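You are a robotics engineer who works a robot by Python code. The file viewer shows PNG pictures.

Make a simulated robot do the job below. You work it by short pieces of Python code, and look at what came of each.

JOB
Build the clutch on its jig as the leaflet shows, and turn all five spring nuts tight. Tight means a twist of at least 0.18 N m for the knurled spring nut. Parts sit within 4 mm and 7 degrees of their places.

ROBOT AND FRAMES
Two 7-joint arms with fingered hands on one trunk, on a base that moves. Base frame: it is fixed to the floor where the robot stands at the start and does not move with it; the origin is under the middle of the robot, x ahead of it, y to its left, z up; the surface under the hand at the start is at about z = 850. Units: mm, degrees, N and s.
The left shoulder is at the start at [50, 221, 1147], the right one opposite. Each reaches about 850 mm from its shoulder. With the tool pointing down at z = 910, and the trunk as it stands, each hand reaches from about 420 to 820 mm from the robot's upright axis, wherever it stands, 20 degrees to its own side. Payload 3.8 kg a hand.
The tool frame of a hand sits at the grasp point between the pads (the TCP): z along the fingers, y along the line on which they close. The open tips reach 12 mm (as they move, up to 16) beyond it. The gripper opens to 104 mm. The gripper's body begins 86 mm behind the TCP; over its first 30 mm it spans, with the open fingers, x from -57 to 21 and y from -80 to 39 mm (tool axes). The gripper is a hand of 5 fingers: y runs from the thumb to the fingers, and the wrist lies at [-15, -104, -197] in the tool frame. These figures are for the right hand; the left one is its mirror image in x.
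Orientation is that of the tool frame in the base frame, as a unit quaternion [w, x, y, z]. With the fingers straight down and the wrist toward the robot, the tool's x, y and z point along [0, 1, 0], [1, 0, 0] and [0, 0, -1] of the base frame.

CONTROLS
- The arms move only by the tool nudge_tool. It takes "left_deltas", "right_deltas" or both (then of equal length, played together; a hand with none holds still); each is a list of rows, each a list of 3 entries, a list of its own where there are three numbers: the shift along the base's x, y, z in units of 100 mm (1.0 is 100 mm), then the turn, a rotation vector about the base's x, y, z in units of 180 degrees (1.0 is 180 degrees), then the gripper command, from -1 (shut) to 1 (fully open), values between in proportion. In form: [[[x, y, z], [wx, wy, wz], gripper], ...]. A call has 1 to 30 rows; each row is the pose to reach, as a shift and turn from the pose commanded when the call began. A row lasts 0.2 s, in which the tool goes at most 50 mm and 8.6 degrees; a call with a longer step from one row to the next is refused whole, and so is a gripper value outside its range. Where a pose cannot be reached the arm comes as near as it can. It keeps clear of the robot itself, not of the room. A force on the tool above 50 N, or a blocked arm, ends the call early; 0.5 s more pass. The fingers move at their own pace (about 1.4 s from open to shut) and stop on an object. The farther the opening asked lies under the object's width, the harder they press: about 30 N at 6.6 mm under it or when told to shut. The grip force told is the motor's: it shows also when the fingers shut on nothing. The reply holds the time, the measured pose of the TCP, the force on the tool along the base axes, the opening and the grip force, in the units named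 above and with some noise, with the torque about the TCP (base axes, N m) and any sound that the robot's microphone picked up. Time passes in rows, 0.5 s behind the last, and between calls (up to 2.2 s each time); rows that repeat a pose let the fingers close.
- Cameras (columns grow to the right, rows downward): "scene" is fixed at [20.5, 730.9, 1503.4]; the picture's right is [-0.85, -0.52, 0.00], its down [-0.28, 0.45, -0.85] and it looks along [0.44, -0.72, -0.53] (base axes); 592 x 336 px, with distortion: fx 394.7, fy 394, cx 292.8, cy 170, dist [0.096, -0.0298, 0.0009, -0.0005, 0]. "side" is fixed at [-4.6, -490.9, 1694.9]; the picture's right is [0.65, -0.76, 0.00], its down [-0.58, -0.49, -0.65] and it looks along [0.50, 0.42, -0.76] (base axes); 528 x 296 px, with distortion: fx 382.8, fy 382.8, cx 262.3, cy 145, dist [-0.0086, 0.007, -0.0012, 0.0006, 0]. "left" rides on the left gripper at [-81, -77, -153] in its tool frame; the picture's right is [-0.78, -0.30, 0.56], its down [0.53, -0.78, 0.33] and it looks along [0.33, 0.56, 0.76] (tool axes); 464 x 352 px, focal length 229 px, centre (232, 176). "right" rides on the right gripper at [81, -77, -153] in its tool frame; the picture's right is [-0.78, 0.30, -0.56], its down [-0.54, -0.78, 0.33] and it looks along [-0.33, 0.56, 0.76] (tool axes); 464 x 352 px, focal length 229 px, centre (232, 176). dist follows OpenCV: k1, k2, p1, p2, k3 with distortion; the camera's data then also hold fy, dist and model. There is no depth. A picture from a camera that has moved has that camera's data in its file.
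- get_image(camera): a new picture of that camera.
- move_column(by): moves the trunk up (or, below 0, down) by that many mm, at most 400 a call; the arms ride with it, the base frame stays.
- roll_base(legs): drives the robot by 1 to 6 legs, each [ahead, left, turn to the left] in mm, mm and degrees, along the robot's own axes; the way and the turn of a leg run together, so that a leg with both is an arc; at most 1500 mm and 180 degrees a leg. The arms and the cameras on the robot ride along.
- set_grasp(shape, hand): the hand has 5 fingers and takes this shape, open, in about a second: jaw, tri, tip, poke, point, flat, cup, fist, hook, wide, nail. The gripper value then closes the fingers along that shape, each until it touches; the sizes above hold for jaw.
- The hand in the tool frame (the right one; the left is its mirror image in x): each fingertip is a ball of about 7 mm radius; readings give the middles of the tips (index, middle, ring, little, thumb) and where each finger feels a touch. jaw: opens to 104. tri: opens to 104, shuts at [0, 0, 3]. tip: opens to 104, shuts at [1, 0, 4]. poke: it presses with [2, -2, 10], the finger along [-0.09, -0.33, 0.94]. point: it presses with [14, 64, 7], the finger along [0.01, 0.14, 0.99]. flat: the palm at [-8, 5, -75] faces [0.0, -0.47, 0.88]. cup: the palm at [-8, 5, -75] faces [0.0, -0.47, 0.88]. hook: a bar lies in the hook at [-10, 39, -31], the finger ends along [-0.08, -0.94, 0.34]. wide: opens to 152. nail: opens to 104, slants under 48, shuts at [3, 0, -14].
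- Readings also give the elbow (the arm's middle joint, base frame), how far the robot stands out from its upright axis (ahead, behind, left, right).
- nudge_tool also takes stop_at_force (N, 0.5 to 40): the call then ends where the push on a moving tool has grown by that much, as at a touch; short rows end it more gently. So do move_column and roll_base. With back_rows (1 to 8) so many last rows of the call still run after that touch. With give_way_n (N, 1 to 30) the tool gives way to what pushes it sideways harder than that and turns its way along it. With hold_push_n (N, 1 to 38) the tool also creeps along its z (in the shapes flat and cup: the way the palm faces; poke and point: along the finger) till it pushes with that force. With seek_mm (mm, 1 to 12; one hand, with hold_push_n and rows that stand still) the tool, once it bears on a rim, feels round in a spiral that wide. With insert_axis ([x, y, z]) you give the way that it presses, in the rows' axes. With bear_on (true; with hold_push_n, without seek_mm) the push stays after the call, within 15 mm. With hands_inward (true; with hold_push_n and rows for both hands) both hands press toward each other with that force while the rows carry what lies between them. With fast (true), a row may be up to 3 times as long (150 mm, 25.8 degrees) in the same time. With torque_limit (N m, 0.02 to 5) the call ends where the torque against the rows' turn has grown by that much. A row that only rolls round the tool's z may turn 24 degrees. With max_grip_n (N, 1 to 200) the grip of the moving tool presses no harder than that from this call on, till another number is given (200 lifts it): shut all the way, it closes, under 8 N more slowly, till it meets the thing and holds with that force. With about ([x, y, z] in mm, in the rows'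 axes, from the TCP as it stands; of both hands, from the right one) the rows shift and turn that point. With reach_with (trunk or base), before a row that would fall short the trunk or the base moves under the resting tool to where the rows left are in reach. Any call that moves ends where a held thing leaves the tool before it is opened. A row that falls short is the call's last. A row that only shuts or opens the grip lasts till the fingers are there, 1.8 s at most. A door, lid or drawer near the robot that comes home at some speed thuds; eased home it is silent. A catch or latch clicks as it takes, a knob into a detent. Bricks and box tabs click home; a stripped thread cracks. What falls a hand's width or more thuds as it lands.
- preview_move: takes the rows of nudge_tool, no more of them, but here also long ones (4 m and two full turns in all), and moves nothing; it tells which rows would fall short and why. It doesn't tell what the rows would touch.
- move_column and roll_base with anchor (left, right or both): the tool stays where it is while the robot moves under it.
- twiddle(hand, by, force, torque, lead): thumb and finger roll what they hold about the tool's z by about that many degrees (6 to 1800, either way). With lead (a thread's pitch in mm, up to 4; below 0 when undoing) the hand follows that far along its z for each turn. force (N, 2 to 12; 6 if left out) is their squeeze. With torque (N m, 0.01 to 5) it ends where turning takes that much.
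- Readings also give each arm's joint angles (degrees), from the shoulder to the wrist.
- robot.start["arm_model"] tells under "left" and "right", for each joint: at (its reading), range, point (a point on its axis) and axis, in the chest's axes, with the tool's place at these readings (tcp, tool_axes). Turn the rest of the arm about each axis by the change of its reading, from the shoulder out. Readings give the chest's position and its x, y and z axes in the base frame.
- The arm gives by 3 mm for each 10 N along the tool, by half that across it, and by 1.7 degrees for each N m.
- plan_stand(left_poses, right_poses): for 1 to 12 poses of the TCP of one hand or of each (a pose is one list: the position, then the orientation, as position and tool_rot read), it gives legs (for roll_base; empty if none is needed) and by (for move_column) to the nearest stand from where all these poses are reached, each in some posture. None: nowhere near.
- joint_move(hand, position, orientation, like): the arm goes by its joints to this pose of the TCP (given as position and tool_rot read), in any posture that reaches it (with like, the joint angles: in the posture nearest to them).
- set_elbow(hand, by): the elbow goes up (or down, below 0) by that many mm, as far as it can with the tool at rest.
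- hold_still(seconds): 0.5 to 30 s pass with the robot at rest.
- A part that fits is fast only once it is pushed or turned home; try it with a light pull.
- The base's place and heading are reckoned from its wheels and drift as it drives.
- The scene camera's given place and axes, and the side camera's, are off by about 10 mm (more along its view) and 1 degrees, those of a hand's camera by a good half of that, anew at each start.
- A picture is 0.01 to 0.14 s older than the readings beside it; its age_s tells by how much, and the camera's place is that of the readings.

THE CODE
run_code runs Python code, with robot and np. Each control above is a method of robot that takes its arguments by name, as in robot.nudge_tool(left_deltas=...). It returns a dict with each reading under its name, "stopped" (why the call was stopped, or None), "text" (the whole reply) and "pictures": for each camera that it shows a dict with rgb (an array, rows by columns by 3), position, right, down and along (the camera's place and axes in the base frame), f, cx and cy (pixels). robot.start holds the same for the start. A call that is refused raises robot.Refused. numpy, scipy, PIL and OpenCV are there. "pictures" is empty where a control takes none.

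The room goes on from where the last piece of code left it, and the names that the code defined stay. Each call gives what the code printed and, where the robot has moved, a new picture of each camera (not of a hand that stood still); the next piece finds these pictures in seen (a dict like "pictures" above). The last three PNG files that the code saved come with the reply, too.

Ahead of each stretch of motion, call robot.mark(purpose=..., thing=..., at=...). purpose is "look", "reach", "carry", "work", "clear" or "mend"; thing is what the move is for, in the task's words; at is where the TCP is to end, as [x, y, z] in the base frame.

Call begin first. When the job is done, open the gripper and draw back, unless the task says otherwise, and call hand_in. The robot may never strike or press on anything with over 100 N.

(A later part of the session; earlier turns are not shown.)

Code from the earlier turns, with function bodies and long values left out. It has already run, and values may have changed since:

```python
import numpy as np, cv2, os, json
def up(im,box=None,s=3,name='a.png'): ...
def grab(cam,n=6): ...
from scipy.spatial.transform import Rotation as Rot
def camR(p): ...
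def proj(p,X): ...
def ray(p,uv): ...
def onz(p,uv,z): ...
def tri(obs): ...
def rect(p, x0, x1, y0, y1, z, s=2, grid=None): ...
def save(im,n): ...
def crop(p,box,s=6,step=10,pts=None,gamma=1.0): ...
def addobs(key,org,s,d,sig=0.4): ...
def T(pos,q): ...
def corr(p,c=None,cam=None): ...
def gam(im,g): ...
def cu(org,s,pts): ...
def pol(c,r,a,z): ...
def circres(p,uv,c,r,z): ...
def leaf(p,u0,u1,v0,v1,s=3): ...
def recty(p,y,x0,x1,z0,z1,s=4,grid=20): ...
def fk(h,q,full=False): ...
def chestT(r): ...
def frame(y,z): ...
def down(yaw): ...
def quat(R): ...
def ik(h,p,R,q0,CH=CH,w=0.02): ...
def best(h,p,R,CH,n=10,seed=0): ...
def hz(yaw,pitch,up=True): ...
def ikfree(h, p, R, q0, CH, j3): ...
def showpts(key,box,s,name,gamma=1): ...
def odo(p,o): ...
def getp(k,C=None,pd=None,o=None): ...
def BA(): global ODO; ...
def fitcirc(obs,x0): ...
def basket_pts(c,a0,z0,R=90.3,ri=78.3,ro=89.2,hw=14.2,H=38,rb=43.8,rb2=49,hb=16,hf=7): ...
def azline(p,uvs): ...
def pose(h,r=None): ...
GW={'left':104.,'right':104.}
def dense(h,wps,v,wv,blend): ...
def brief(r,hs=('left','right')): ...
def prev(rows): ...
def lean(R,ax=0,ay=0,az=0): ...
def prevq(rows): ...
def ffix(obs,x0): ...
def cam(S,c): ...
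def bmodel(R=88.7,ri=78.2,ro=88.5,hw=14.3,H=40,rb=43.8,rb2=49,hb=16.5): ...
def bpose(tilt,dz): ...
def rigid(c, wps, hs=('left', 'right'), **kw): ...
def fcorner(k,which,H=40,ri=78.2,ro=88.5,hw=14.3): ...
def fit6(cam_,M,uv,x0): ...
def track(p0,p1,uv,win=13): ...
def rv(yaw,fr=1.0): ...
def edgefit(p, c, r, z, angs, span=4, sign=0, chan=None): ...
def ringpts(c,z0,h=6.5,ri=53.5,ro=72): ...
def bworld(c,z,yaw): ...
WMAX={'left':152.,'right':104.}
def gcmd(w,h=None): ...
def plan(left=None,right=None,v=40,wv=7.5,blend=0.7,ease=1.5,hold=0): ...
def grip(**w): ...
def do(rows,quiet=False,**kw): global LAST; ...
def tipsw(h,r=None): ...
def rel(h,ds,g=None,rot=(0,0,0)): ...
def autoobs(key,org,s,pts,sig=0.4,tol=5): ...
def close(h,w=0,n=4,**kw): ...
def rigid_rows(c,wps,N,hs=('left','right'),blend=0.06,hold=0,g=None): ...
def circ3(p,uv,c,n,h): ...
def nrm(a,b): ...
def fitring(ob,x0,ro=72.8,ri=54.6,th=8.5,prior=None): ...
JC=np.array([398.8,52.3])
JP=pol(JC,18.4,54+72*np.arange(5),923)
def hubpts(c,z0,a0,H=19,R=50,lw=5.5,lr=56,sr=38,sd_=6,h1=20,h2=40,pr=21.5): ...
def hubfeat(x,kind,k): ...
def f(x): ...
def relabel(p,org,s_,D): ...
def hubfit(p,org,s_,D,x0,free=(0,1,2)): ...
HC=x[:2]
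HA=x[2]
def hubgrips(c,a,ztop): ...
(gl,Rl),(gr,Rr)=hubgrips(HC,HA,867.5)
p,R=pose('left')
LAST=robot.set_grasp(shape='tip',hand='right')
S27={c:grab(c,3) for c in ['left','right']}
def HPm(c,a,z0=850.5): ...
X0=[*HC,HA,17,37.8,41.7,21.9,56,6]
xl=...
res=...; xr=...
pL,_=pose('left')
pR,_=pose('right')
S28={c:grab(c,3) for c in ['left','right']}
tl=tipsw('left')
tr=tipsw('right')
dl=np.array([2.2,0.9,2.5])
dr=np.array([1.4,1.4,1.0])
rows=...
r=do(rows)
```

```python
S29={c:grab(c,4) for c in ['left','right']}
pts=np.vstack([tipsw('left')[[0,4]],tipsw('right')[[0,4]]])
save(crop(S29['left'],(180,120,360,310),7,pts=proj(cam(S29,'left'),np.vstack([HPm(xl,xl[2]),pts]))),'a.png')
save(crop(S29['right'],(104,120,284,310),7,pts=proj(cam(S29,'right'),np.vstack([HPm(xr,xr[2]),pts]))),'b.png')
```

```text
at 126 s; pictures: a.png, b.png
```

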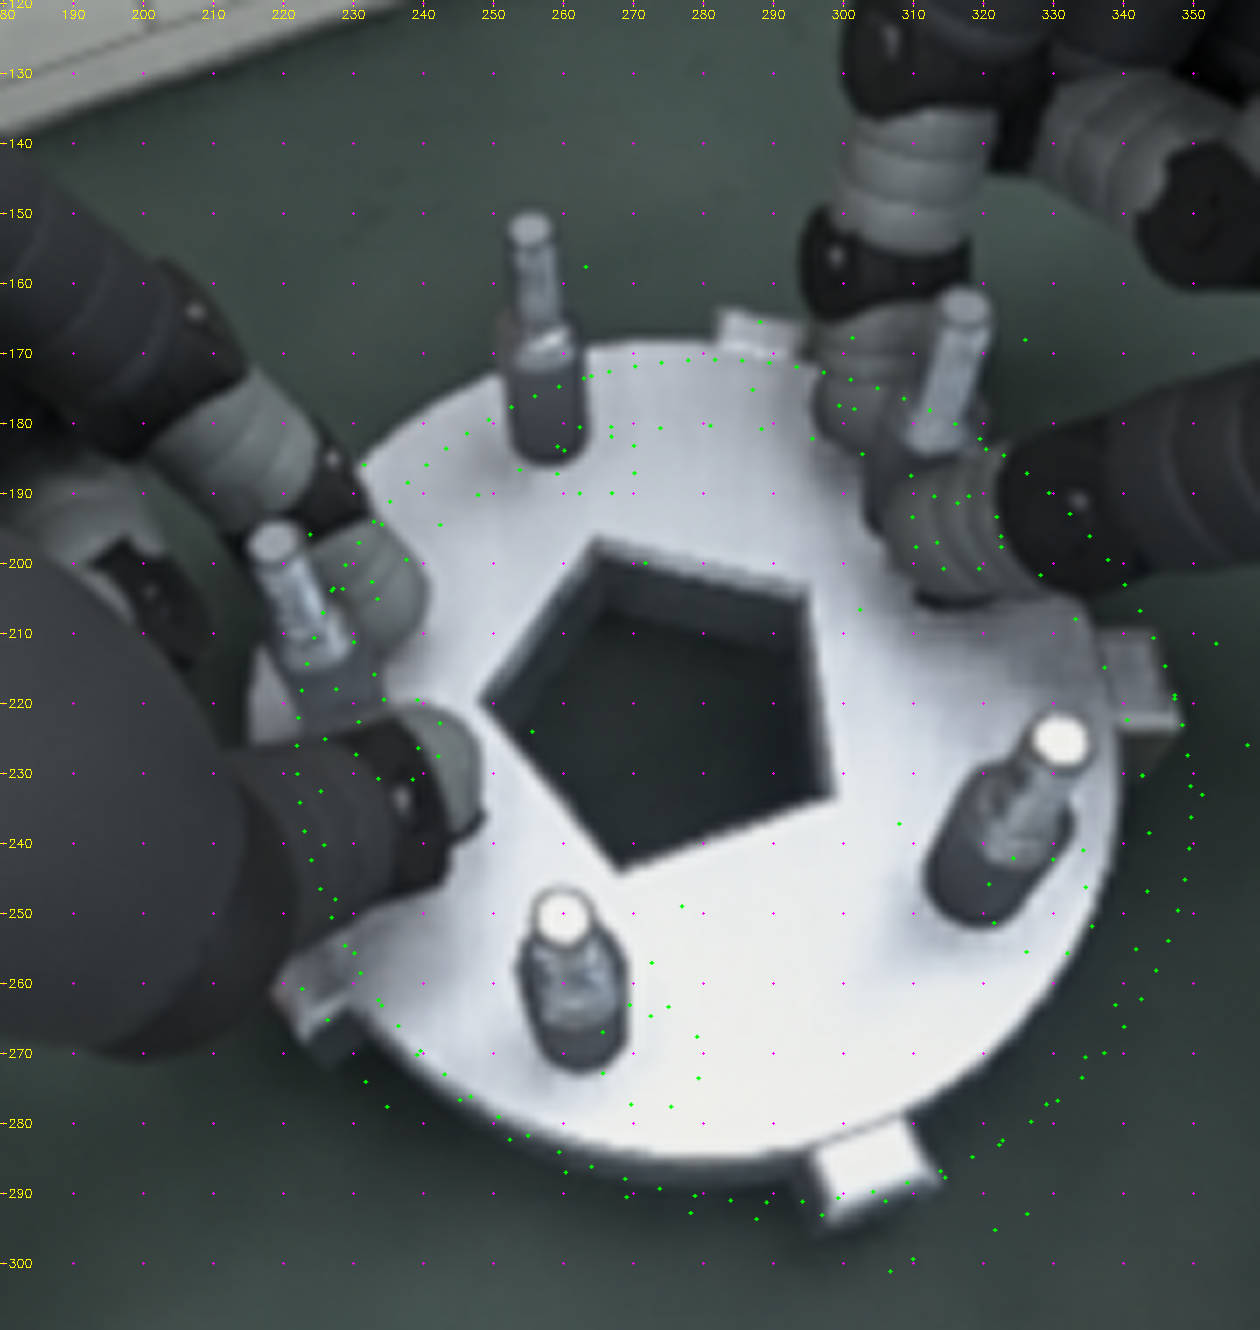

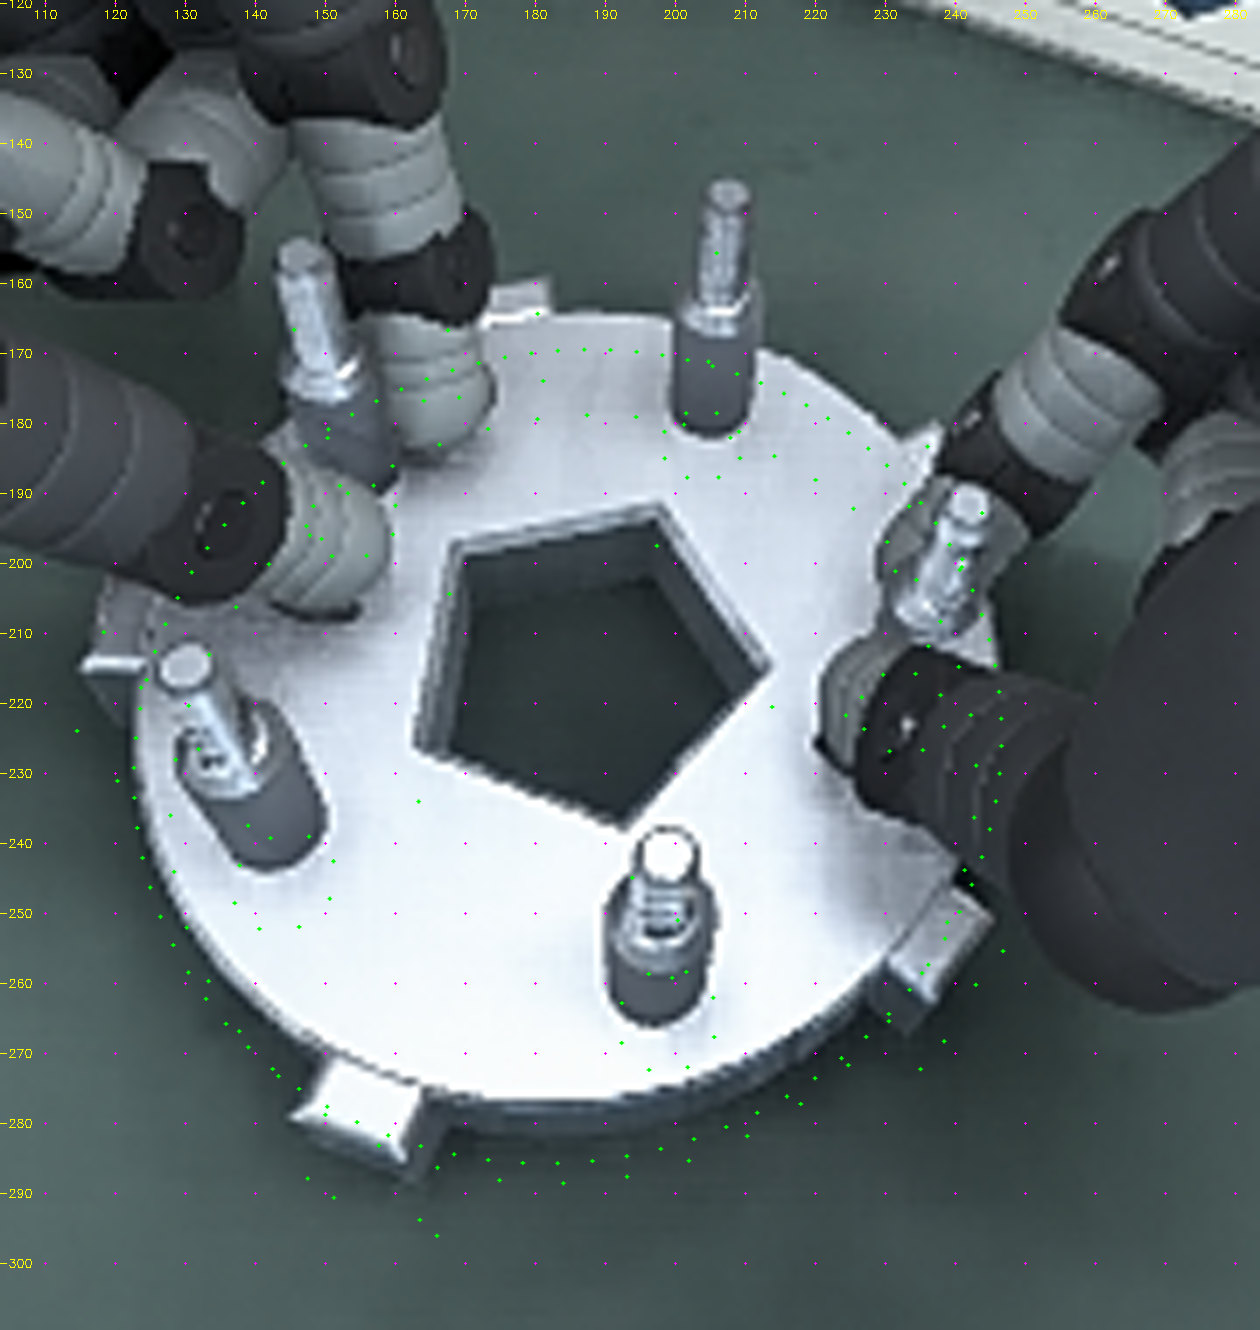

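```python
robot.mark(purpose="mend",thing="clutch hub",at=[592,195,883])
r=do({'left_deltas':[[[0,0.03,-0.01],[0,0,0],gcmd(24,'left')]]*3}); brief(LAST,['right'])
S30={c:grab(c,4) for c in ['left','right']}
pts=np.vstack([tipsw('left')[[0,4]],tipsw('right')[[0,4]]]); print(pts)
save(crop(S30['left'],(180,120,360,310),7,pts=proj(cam(S30,'left'),pts)),'a.png')
save(crop(S30['right'],(104,120,284,310),7,pts=proj(cam(S30,'right'),pts)),'b.png')
```

```text
t 127.4 stopped: None
  left [591.2 195.4 883.2] z [-0.01 -0.45 -0.89] y [ 1.   -0.01 -0.  ] F [0.4, 0.4, 0.3] M [-0.01, 0.01, 0.0] w 23.5 gf 0.0 q [ 91  44 -95  68  98 -35  27]
  > left_mean force: [0.51, -0.3, -0.06]
  > right_mean force: [-0.23, 2.55, 0.08]
  > right_touch: [[0.6, 4.8, 2.0], -, -, -, [1.3, -6.2, 0.6]]
  > left joints allow a turn about the tool's z of: [50.0, -80.0]
t 127.4 stopped: None
  right [593.9 120.  883.4] z [ 0.01  0.45 -0.89] y [ 1.   -0.01  0.  ] F [-0.3, 1.5, 0.4] M [0.0, -0.01, 0.0] w 13.1 gf 30.2 q [ 88   0 -88  46  65 -41  63]
  > left_mean force: [0.51, -0.3, -0.06]
  > right_mean force: [-0.23, 2.55, 0.08]
  > right_touch: [[0.6, 4.8, 2.0], -, -, -, [1.3, -6.2, 0.6]]
  > left joints allow a turn about the tool's z of: [50.0, -80.0]
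[[611.47 192.39 878.43]
 [570.59 194.34 881.29]
 [602.93 122.61 882.54]
 [583.91 121.39 882.8 ]]
at 127 s; pictures: scene, left, side, a.png, b.png
```

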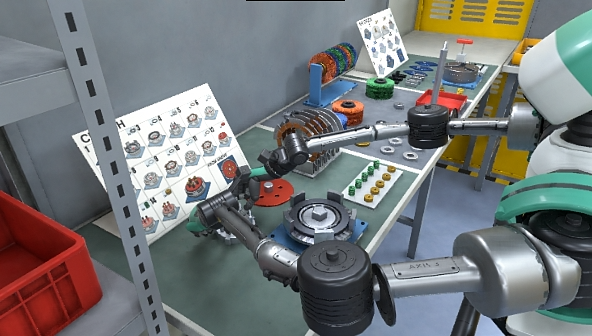

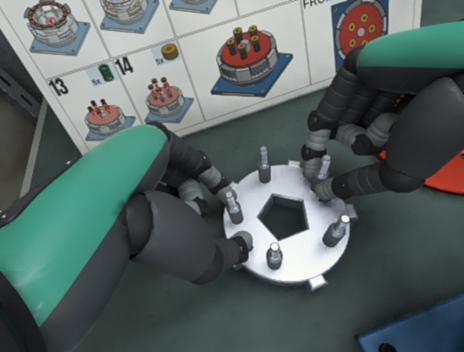

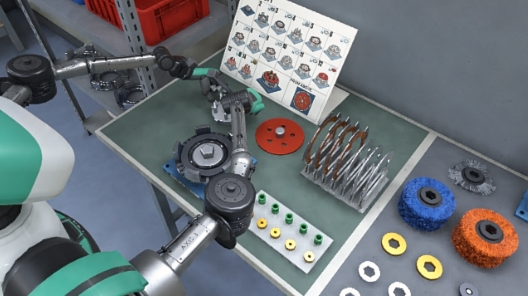

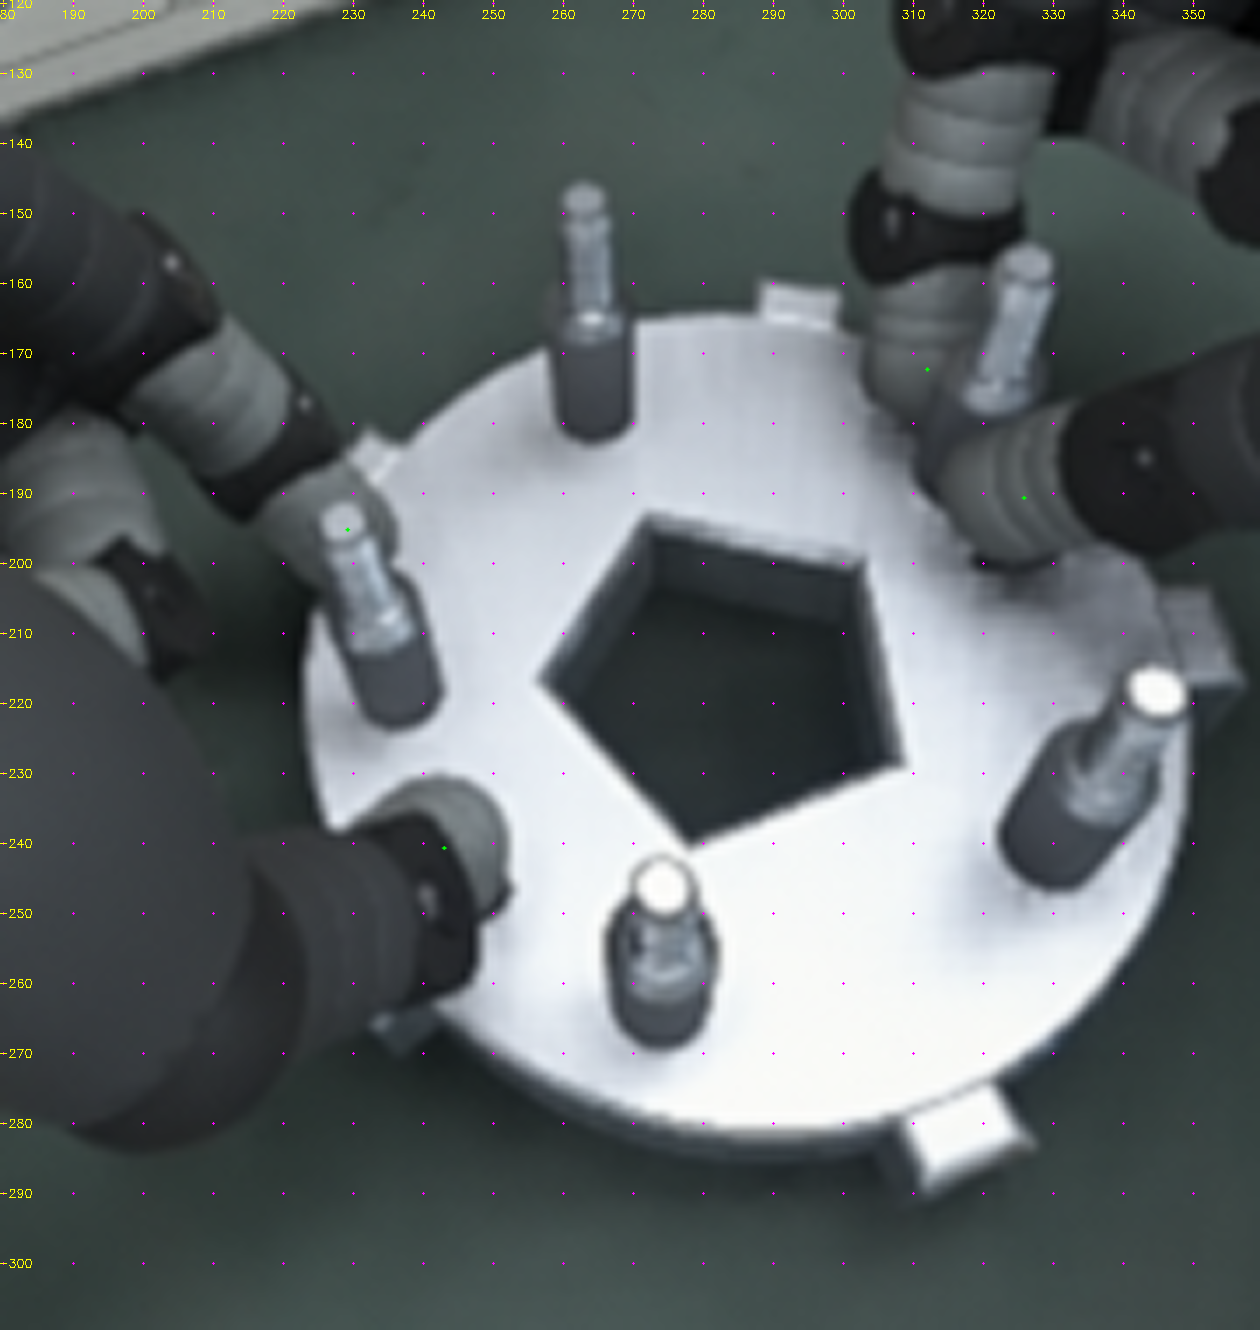

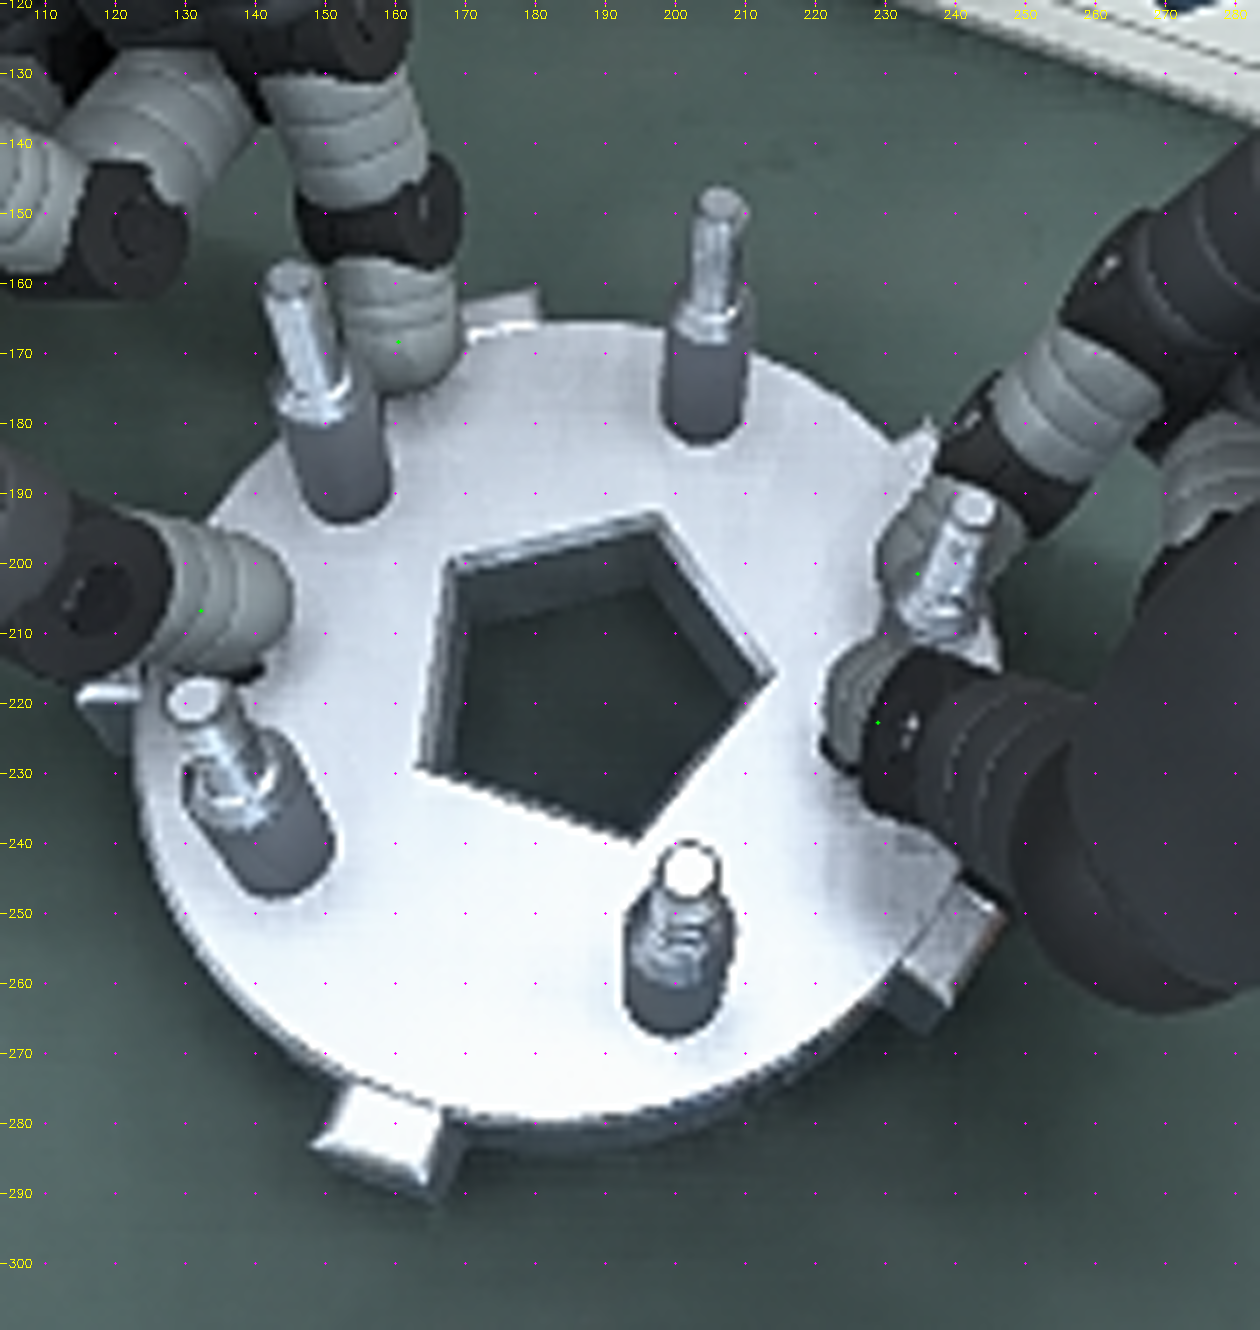

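```python
xl,res=hubfit(cam(S30,'left'),(180,120),7,dict(tip=[(584,199),(343,520),(662,886),(1156,690),(1027,264)],pent=[(647,513),(866,557),(908,766),(690,850),(537,680)]),[581,156,0,18,37.8,41,21.9,56,6]); print(xl,res)
xr,res=hubfit(cam(S30,'right'),(104,120),7,dict(tip=[(721,204),(972,508),(688,871),(197,698),(293,282)],pent=[(446,558),(657,510),(776,673),(638,845),(414,770)]),[581,156,0,18,37.8,41,21.9,56,6]); print(xr,res)
tl=tipsw('left'); tr=tipsw('right')
dl=pol(xl,37.8,xl[2]+72,881)-(tl[0]+tl[4])/2; dr=pol(xr,37.8,xr[2]-72,881)-(tr[0]+tr[4])/2; print(dl,dr)
```

```text
[583.18 156.19   0.79] [ 0.5  1.7  1.2  1.3  0.4 -0.  -1.2  0.7 -0.3  1.5  0.2 -0.6 -0.4 -0.9 -0.4 -0.9  0.1 -0.8  0.2 -0.5]
[584.77 155.83   0.72] [-0.6  1.4 -1.   1.  -0.5 -0.1  0.9  0.7  0.3  1.   0.5 -0.2  0.1 -0.2 -0.2 -0.7 -0.4 -1.1  0.9 -1.1]
[ 3.33 -1.07  1.14] [ 3.48 -1.97 -1.67]
at 127 s; pictures: none, as the robot has not moved
```

```python
robot.mark(purpose="reach",thing="clutch hub",at=[593,194,884])
d=np.array([2.2,-0.6,0.8])
r=do({'left_deltas':[[(d/100).tolist(),[0,0,0],gcmd(w,'left')] for w in (22,0,0,0,0,0,0,0)]},max_grip_n=7); print(r['left_fingertips'][0],r['left_fingertips'][4])
r=close('left',0,4,max_grip_n=26); print(r['left_fingertips'][0],r['left_fingertips'][4]); brief(r,['right'])
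```

```text
t 130.2 stopped: None
  left [593.  195.  884.9] z [-0.01 -0.45 -0.89] y [ 1.   -0.01 -0.  ] F [0.7, -0.3, -0.3] M [0.02, 0.0, 0.01] w 5.0 gf 6.7 q [ 91  43 -95  67  99 -35  27]
  > left_mean force: [1.11, -0.49, 0.08]
  > left_touch: [[-1.0, 4.3, 3.9], -, -, -, [-0.6, -7.1, 2.7]]
  > right_mean force: [-0.86, 1.91, 0.63]
  > right_touch: [[0.7, 5.3, 2.1], -, -, -, [0.6, -6.2, 1.0]]
  > left joints allow a turn about the tool's z of: [50.0, -80.0]
[-1.8, 9.0, 4.1] [0.0, -11.6, 3.5]
t 131.1 stopped: None
  left [592.7 195.  884.8] z [-0.   -0.45 -0.89] y [ 1.   -0.01  0.  ] F [0.5, -0.9, -0.9] M [0.02, -0.03, 0.0] w 2.6 gf 26.3 q [ 91  44 -95  67  99 -35  27]
  > left_mean force: [0.75, -0.79, -0.14]
  > left_touch: [[-1.6, 5.3, 3.9], -, -, -, [-1.3, -5.5, 2.6]]
  > right_mean force: [-0.74, 1.6, 0.24]
  > right_touch: [[1.1, 5.0, 1.7], -, -, -, [1.0, -6.0, 0.8]]
  > left joints allow a turn about the tool's z of: [50.0, -80.0]
[-1.8, 8.4, 4.1] [-1.0, -11.4, 3.1]
t 131.1 stopped: None
  right [593.9 119.7 883.4] z [ 0.01  0.45 -0.89] y [ 1.   -0.01  0.  ] F [-0.9, 2.2, 0.8] M [-0.02, 0.03, 0.01] w 13.1 gf 30.5 q [ 88   0 -88  46  65 -41  63]
  > left_mean force: [0.75, -0.79, -0.14]
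  > left_touch: [[-1.6, 5.3, 3.9], -, -, -, [-1.3, -5.5, 2.6]]
  > right_mean force: [-0.74, 1.6, 0.24]
  > right_touch: [[1.1, 5.0, 1.7], -, -, -, [1.0, -6.0, 0.8]]
  > left joints allow a turn about the tool's z of: [50.0, -80.0]
at 131 s; pictures: scene, left, side
```

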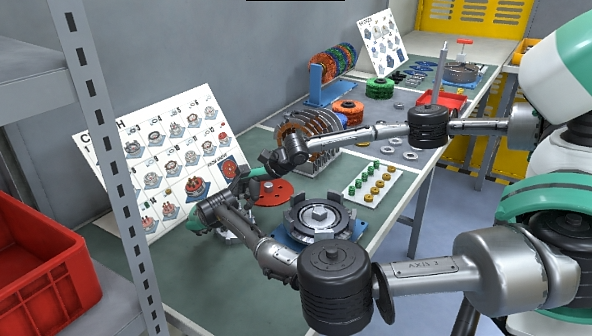

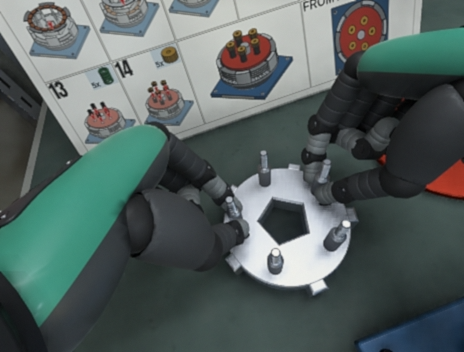

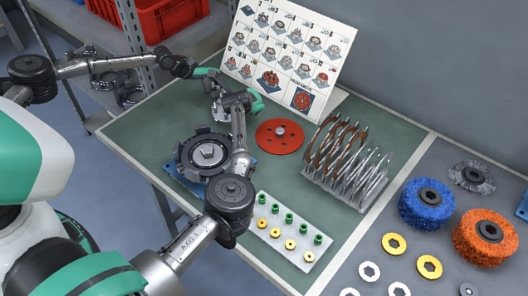

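```python
robot.mark(purpose="carry",thing="clutch hub",at=[421,83,937])
r=do({h+'_deltas':[[[0,0,z/100],[0,0,0],-1] for z in (1.5,4,8,13,17,19,19,19)] for h in('left','right')},max_grip_n=200)
S31={c:grab(c,4) for c in ['left','right']}
save(crop(S31['left'],(180,120,360,310),7),'a.png')
save(crop(S31['right'],(104,120,284,310),7),'b.png')
```

```text
t 132.8 stopped: None
  left [593.8 194.3 902.3] z [-0.   -0.45 -0.89] y [ 1.   -0.01  0.  ] F [0.4, -2.6, -2.2] M [0.0, -0.04, 0.04] w 2.6 gf 30.0 q [ 94  44 -97  68 100 -36  28]
  right [595.1 120.1 901.7] z [ 0.01  0.45 -0.89] y [ 1.   -0.01  0.  ] F [-0.4, 2.1, -1.8] M [-0.03, -0.05, 0.0] w 13.0 gf 30.1 q [ 90   1 -89  47  66 -43  64]
  > left_mean force: [0.31, -1.32, -2.09]
  > left_touch: [[-0.4, 4.6, 3.7], -, -, -, [-1.1, -6.1, 3.0]]
  > right_mean force: [-0.36, 2.06, -2.96]
  > right_touch: [[1.7, 5.0, 1.5], -, -, -, [-0.5, -6.4, 0.5]]
  > left joints allow a turn about the tool's z of: [50.0, -80.0]
  > right joints allow a turn about the tool's z of: [30.0, -20.0]
at 133 s; pictures: scene, right, left, side, a.png, b.png
```

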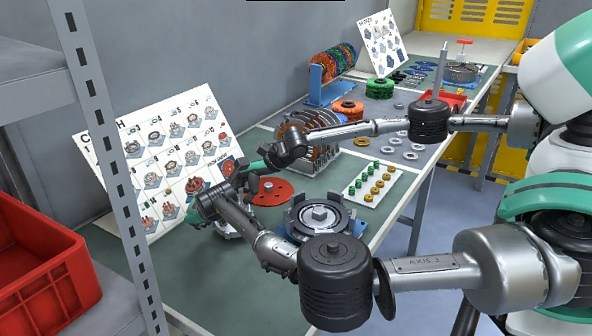

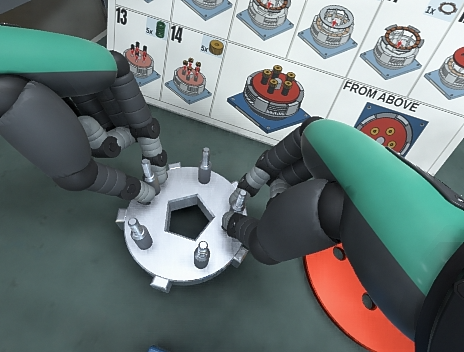

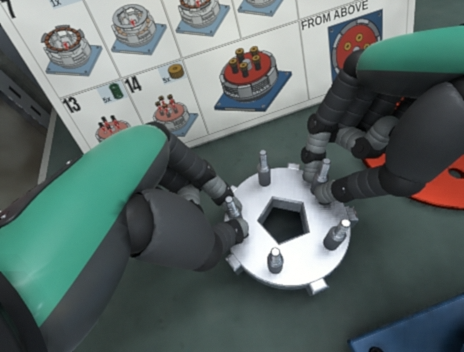

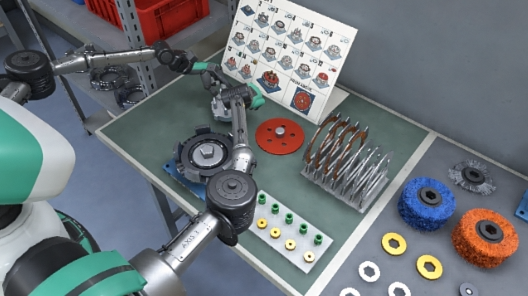

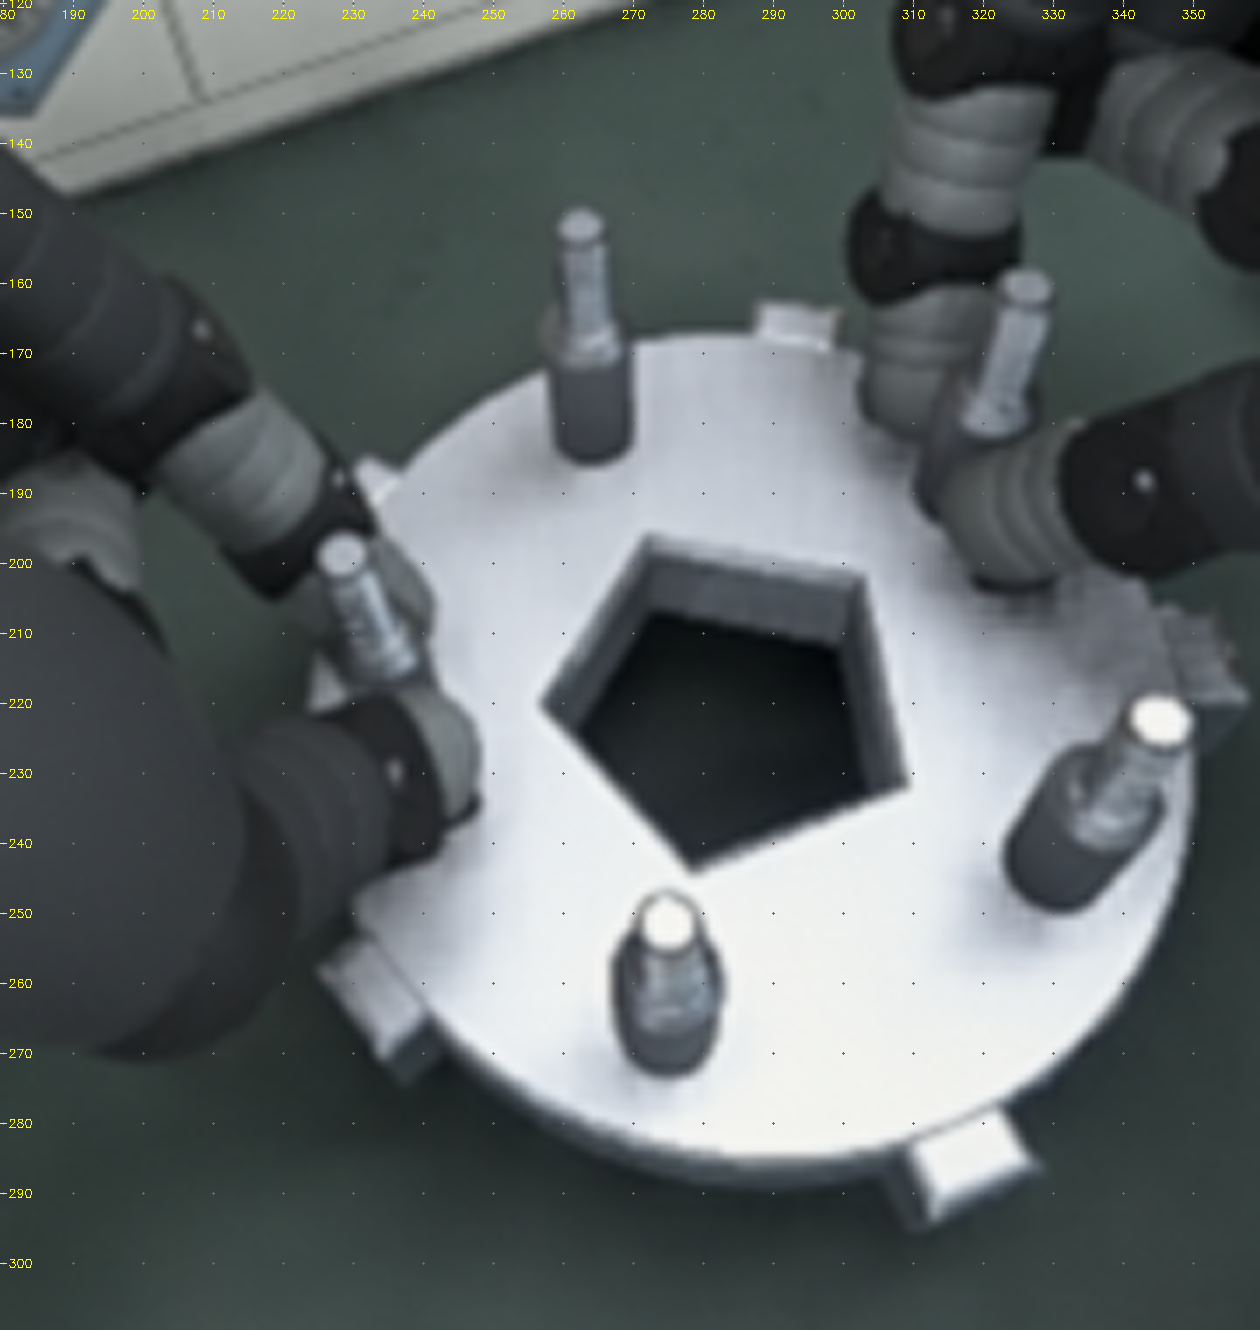

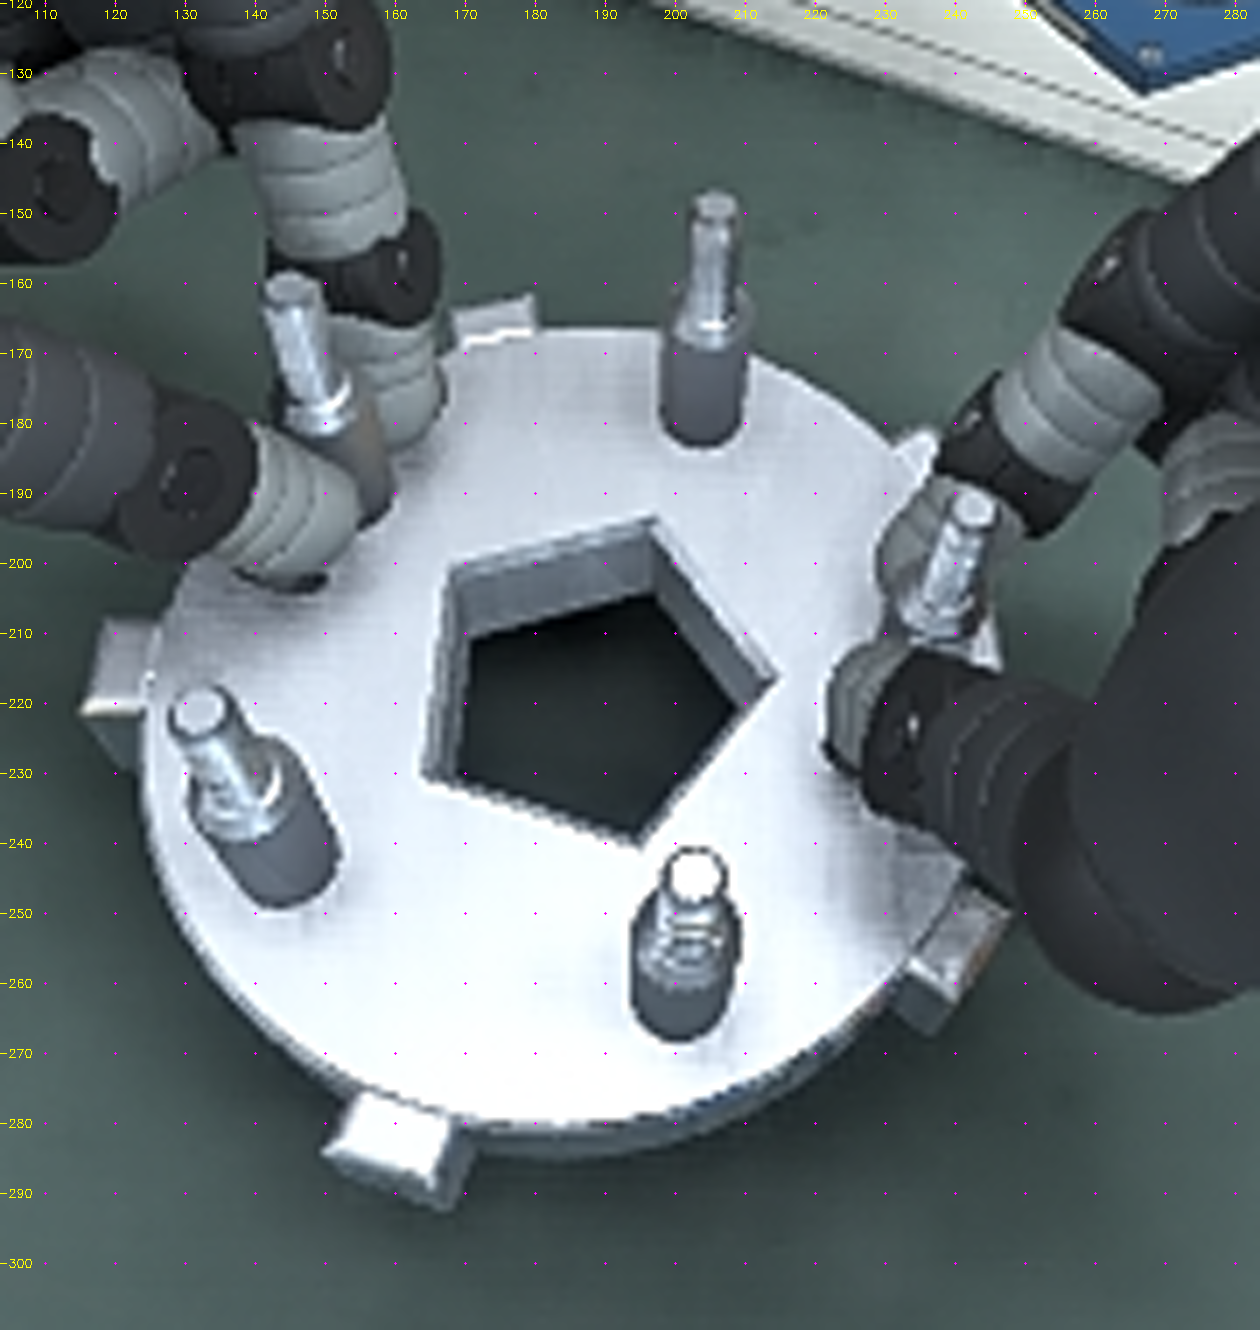

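```python
S32={c:grab(c,4) for c in('scene','side','left','right')}
p=cam(S32,'scene'); a=crop(p,(200,80,480,300),4,20)
save(a,'a.png')
p=cam(S32,'side'); save(crop(p,(120,60,440,296),4,20),'b.png')
save(np.hstack([cv2.resize(S32[c]['rgb'],None,fx=2,fy=2,interpolation=cv2.INTER_CUBIC) for c in('left','right')]),'c.png')
print(JP, JC)
```

```text
[[409.62  67.19 923.  ]
 [387.98  67.19 923.  ]
 [381.3   46.61 923.  ]
 [398.8   33.9  923.  ]
 [416.3   46.61 923.  ]] [398.8  52.3]
at 133 s; pictures: a.png, b.png, c.png
```

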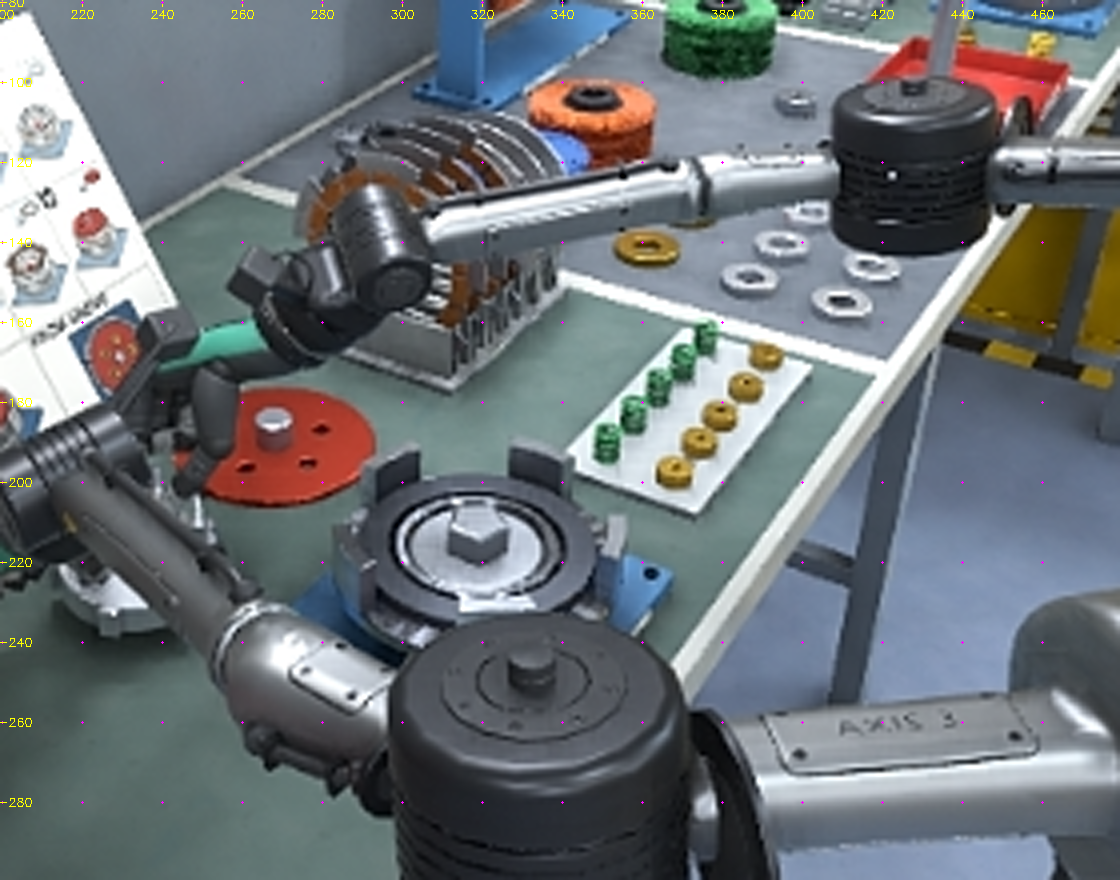

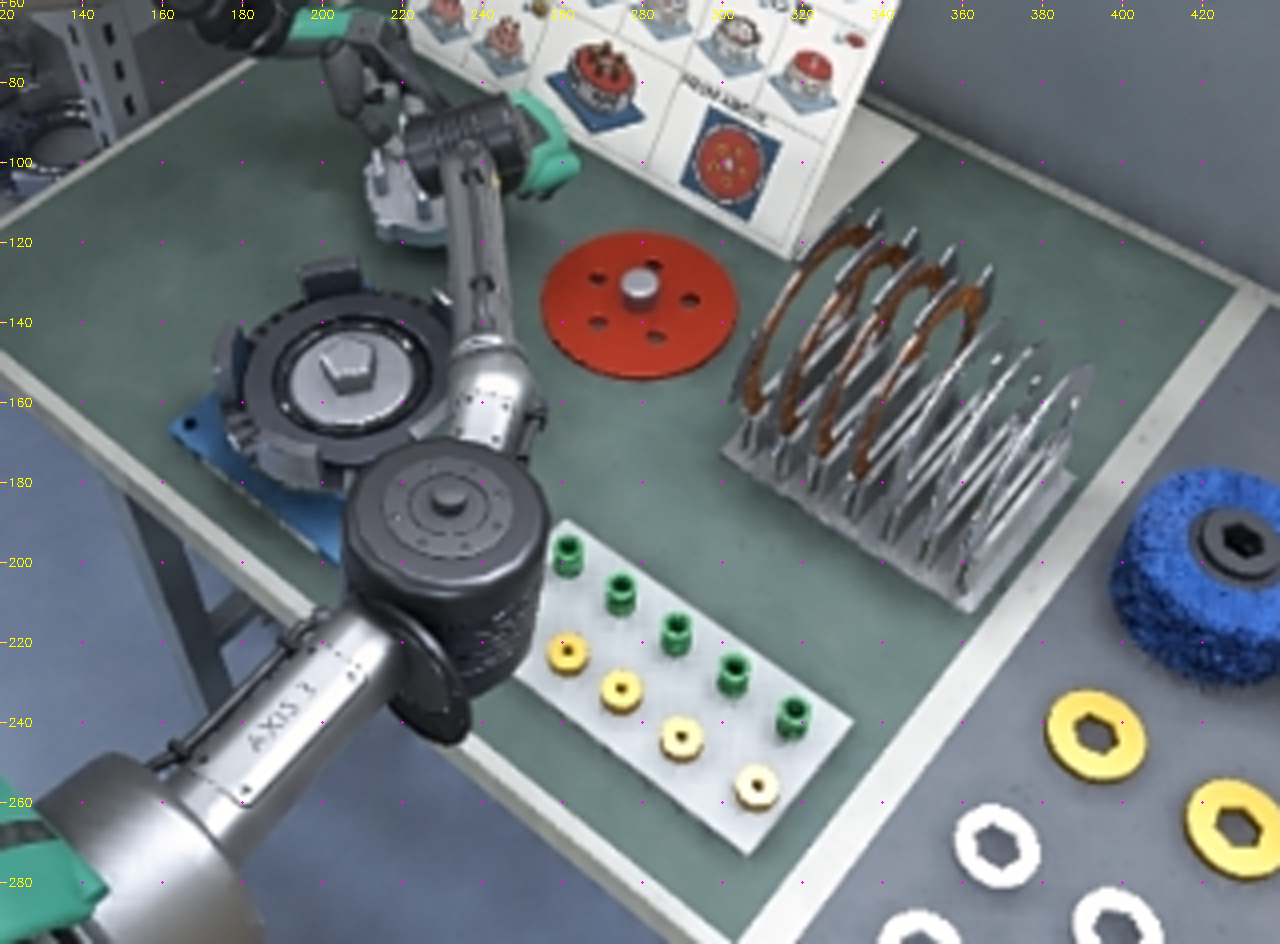

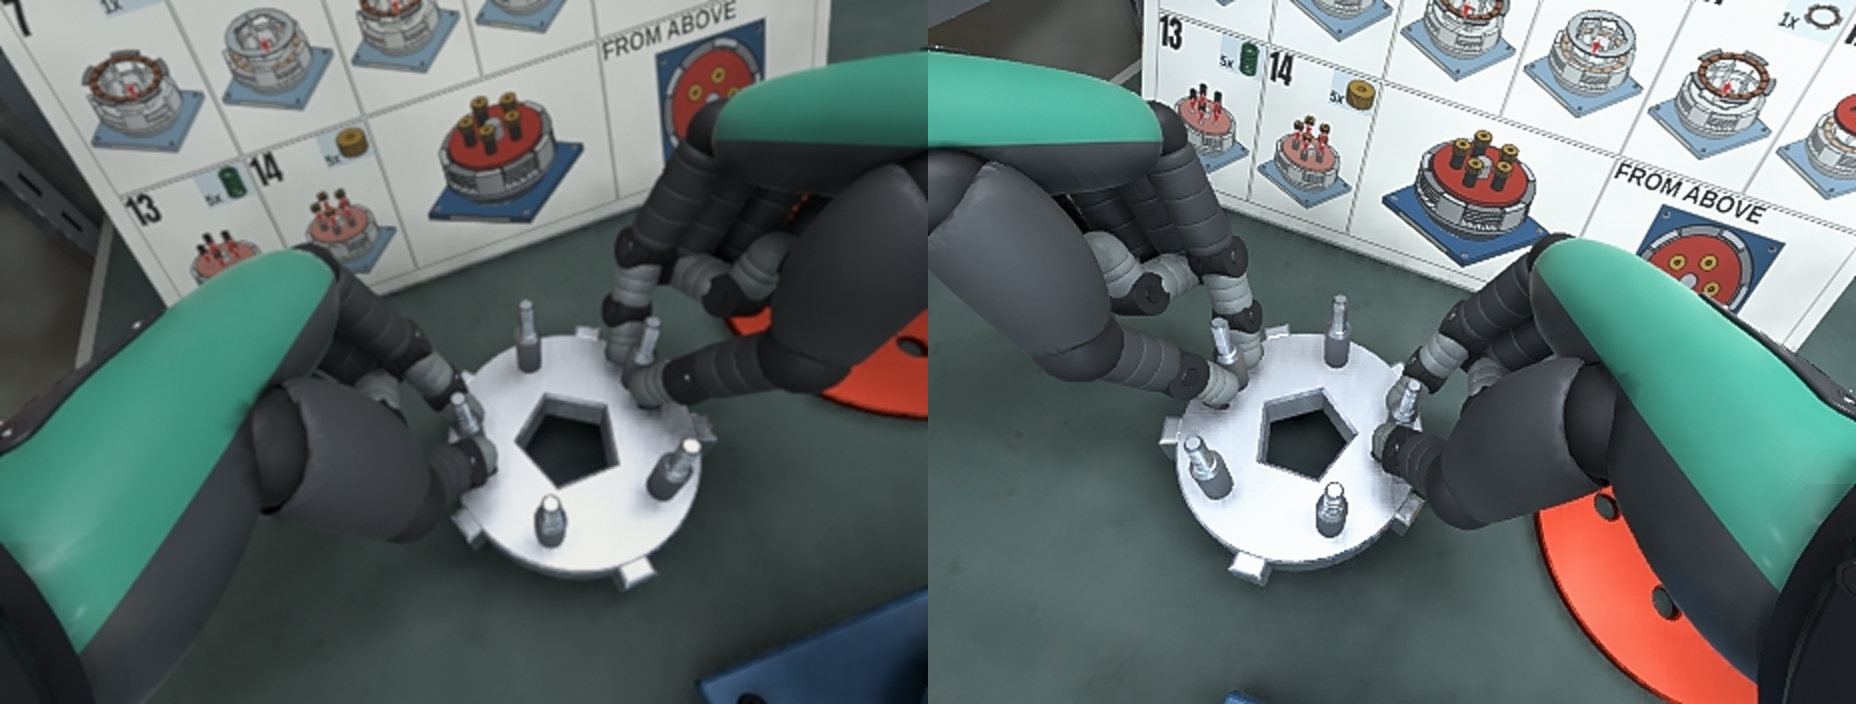

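```python
DL=dict(tip=[(581,226),(341,553),(668,922),(1160,720),(1026,286)],pent=[(648,536),(866,573),(912,786),(692,874),(539,706)])
DR=dict(tip=[(714,208),(972,511),(694,876),(200,715),(290,292)],pent=[(448,567),(655,515),(778,680),(640,848),(421,778)])
def hubM(): return np.vstack([pol((0,0),37.8,72*np.arange(5),41.),pol((0,0),21.9,72*np.arange(5),0.)])
def hub6(p,org,s,D,x0):
    M=hubM(); 
    W=Rot.from_euler('z',x0[5],degrees=True).apply(M)+np.array(x0[:3]); P=proj(p,W)
    idx=[];uv=[]
    for kind,off in(('tip',0),('pent',5)):
        for q in cu(org,s,D.get(kind,[])) if len(D.get(kind,[])) else []:
            idx.append(off+int(np.argmin(np.linalg.norm(P[off:off+5]-q,axis=1)))); uv.append(q)
    return fit6(p,M[idx],np.array(uv),x0)
print(hub6(cam(S31,'left'),(180,120),7,DL,[585,156,886,0,0,0]))
print(hub6(cam(S31,'right'),(104,120),7,DR,[585,156,886,0,0,0]))
for h in('left','right'): print(np.round(tipsw(h),1))
```

```text
(array([582.67, 155.55, 890.28,  -0.09,   0.97,   1.3 ]), array([-0.1,  0.4,  0.1,  0.2, -0.2, -0.2,  0.2, -0.2,  0.2,  0.3, -0.1, -0.5,  0.1, -0. ,  0.1,  0.1,  0.2,  0.3, -0.4, -0.3]))
(array([583.5 , 154.74, 890.62,  -0.44,   1.  ,   1.67]), array([ 0.1,  0.6,  0.2,  0.1,  0.1,  0. , -0.2, -0.3, -0.4,  0.2, -0.2,  0.1,  0.3,  0.1,  0.1, -0.7,  0.1,  0.1, -0.2, -0.2]))
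[[601.8 191.6 899.3]
 [592.2 227.4 950.5]
 [590.2 247.  948.6]
 [588.5 259.2 947.7]
 [584.2 193.2 901.1]]
[[604.1 122.7 900.8]
 [592.1  85.5 948.8]
 [589.6  67.3 948.3]
 [588.1  55.5 946.4]
 [585.1 121.5 901.1]]
at 133 s; pictures: none, as the robot has not moved
```

```python
c=np.array([583.1,155.1,890.4]); d=np.r_[JC,0]-np.r_[c[:2],0]
rows=rigid_rows(c,[((0.05*d[0],0.05*d[1],45),-1),((0.28*d[0],0.28*d[1],72),-6),((0.95*d[0],0.95*d[1],72),-19.5),((d[0],d[1],57),-19.5)],20,blend=0.04)
prevq(rows)
robot.mark(purpose='carry',thing='hub',at=(pose('right')[0]+d+[0,0,57]).tolist())
r=do(rows)
S33={c:grab(c,6) for c in('left','right','scene','side')}
save(crop(cam(S33,'left'),(180,120,380,310),6,20),'a.png'); save(crop(cam(S33,'right'),(84,120,284,310),6,20),'b.png')
```

```text
[20, 20] ['every row is in reach']
t 137.2 stopped: None
  left [421.6  85.5 960. ] z [-0.16 -0.43 -0.89] y [ 0.94 -0.34 -0.  ] F [-0.8, -2.3, -2.6] M [-0.07, -0.08, -0.04] w 2.6 gf 29.8 q [102  58 -97 110  90 -41  40]
  right [397.7  15.  959.6] z [ 0.16  0.42 -0.89] y [ 0.94 -0.35  0.  ] F [0.9, 2.4, -2.7] M [0.0, -0.02, -0.01] w 13.1 gf 29.9 q [ 97  36 -92 121  44 -78 120]
  > left_touch: [[-1.4, 5.3, 4.5], -, -, -, [-1.0, -6.1, 2.8]]
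  > right_touch: [[1.0, 5.4, 2.3], -, -, -, [0.0, -4.5, 1.8]]
  > left joints allow a turn about the tool's z of: [170.0, -170.0]
  > right joints allow a turn about the tool's z of: [80.0, -360.0]
at 137 s; pictures: scene, right, left, side, a.png, b.png
```

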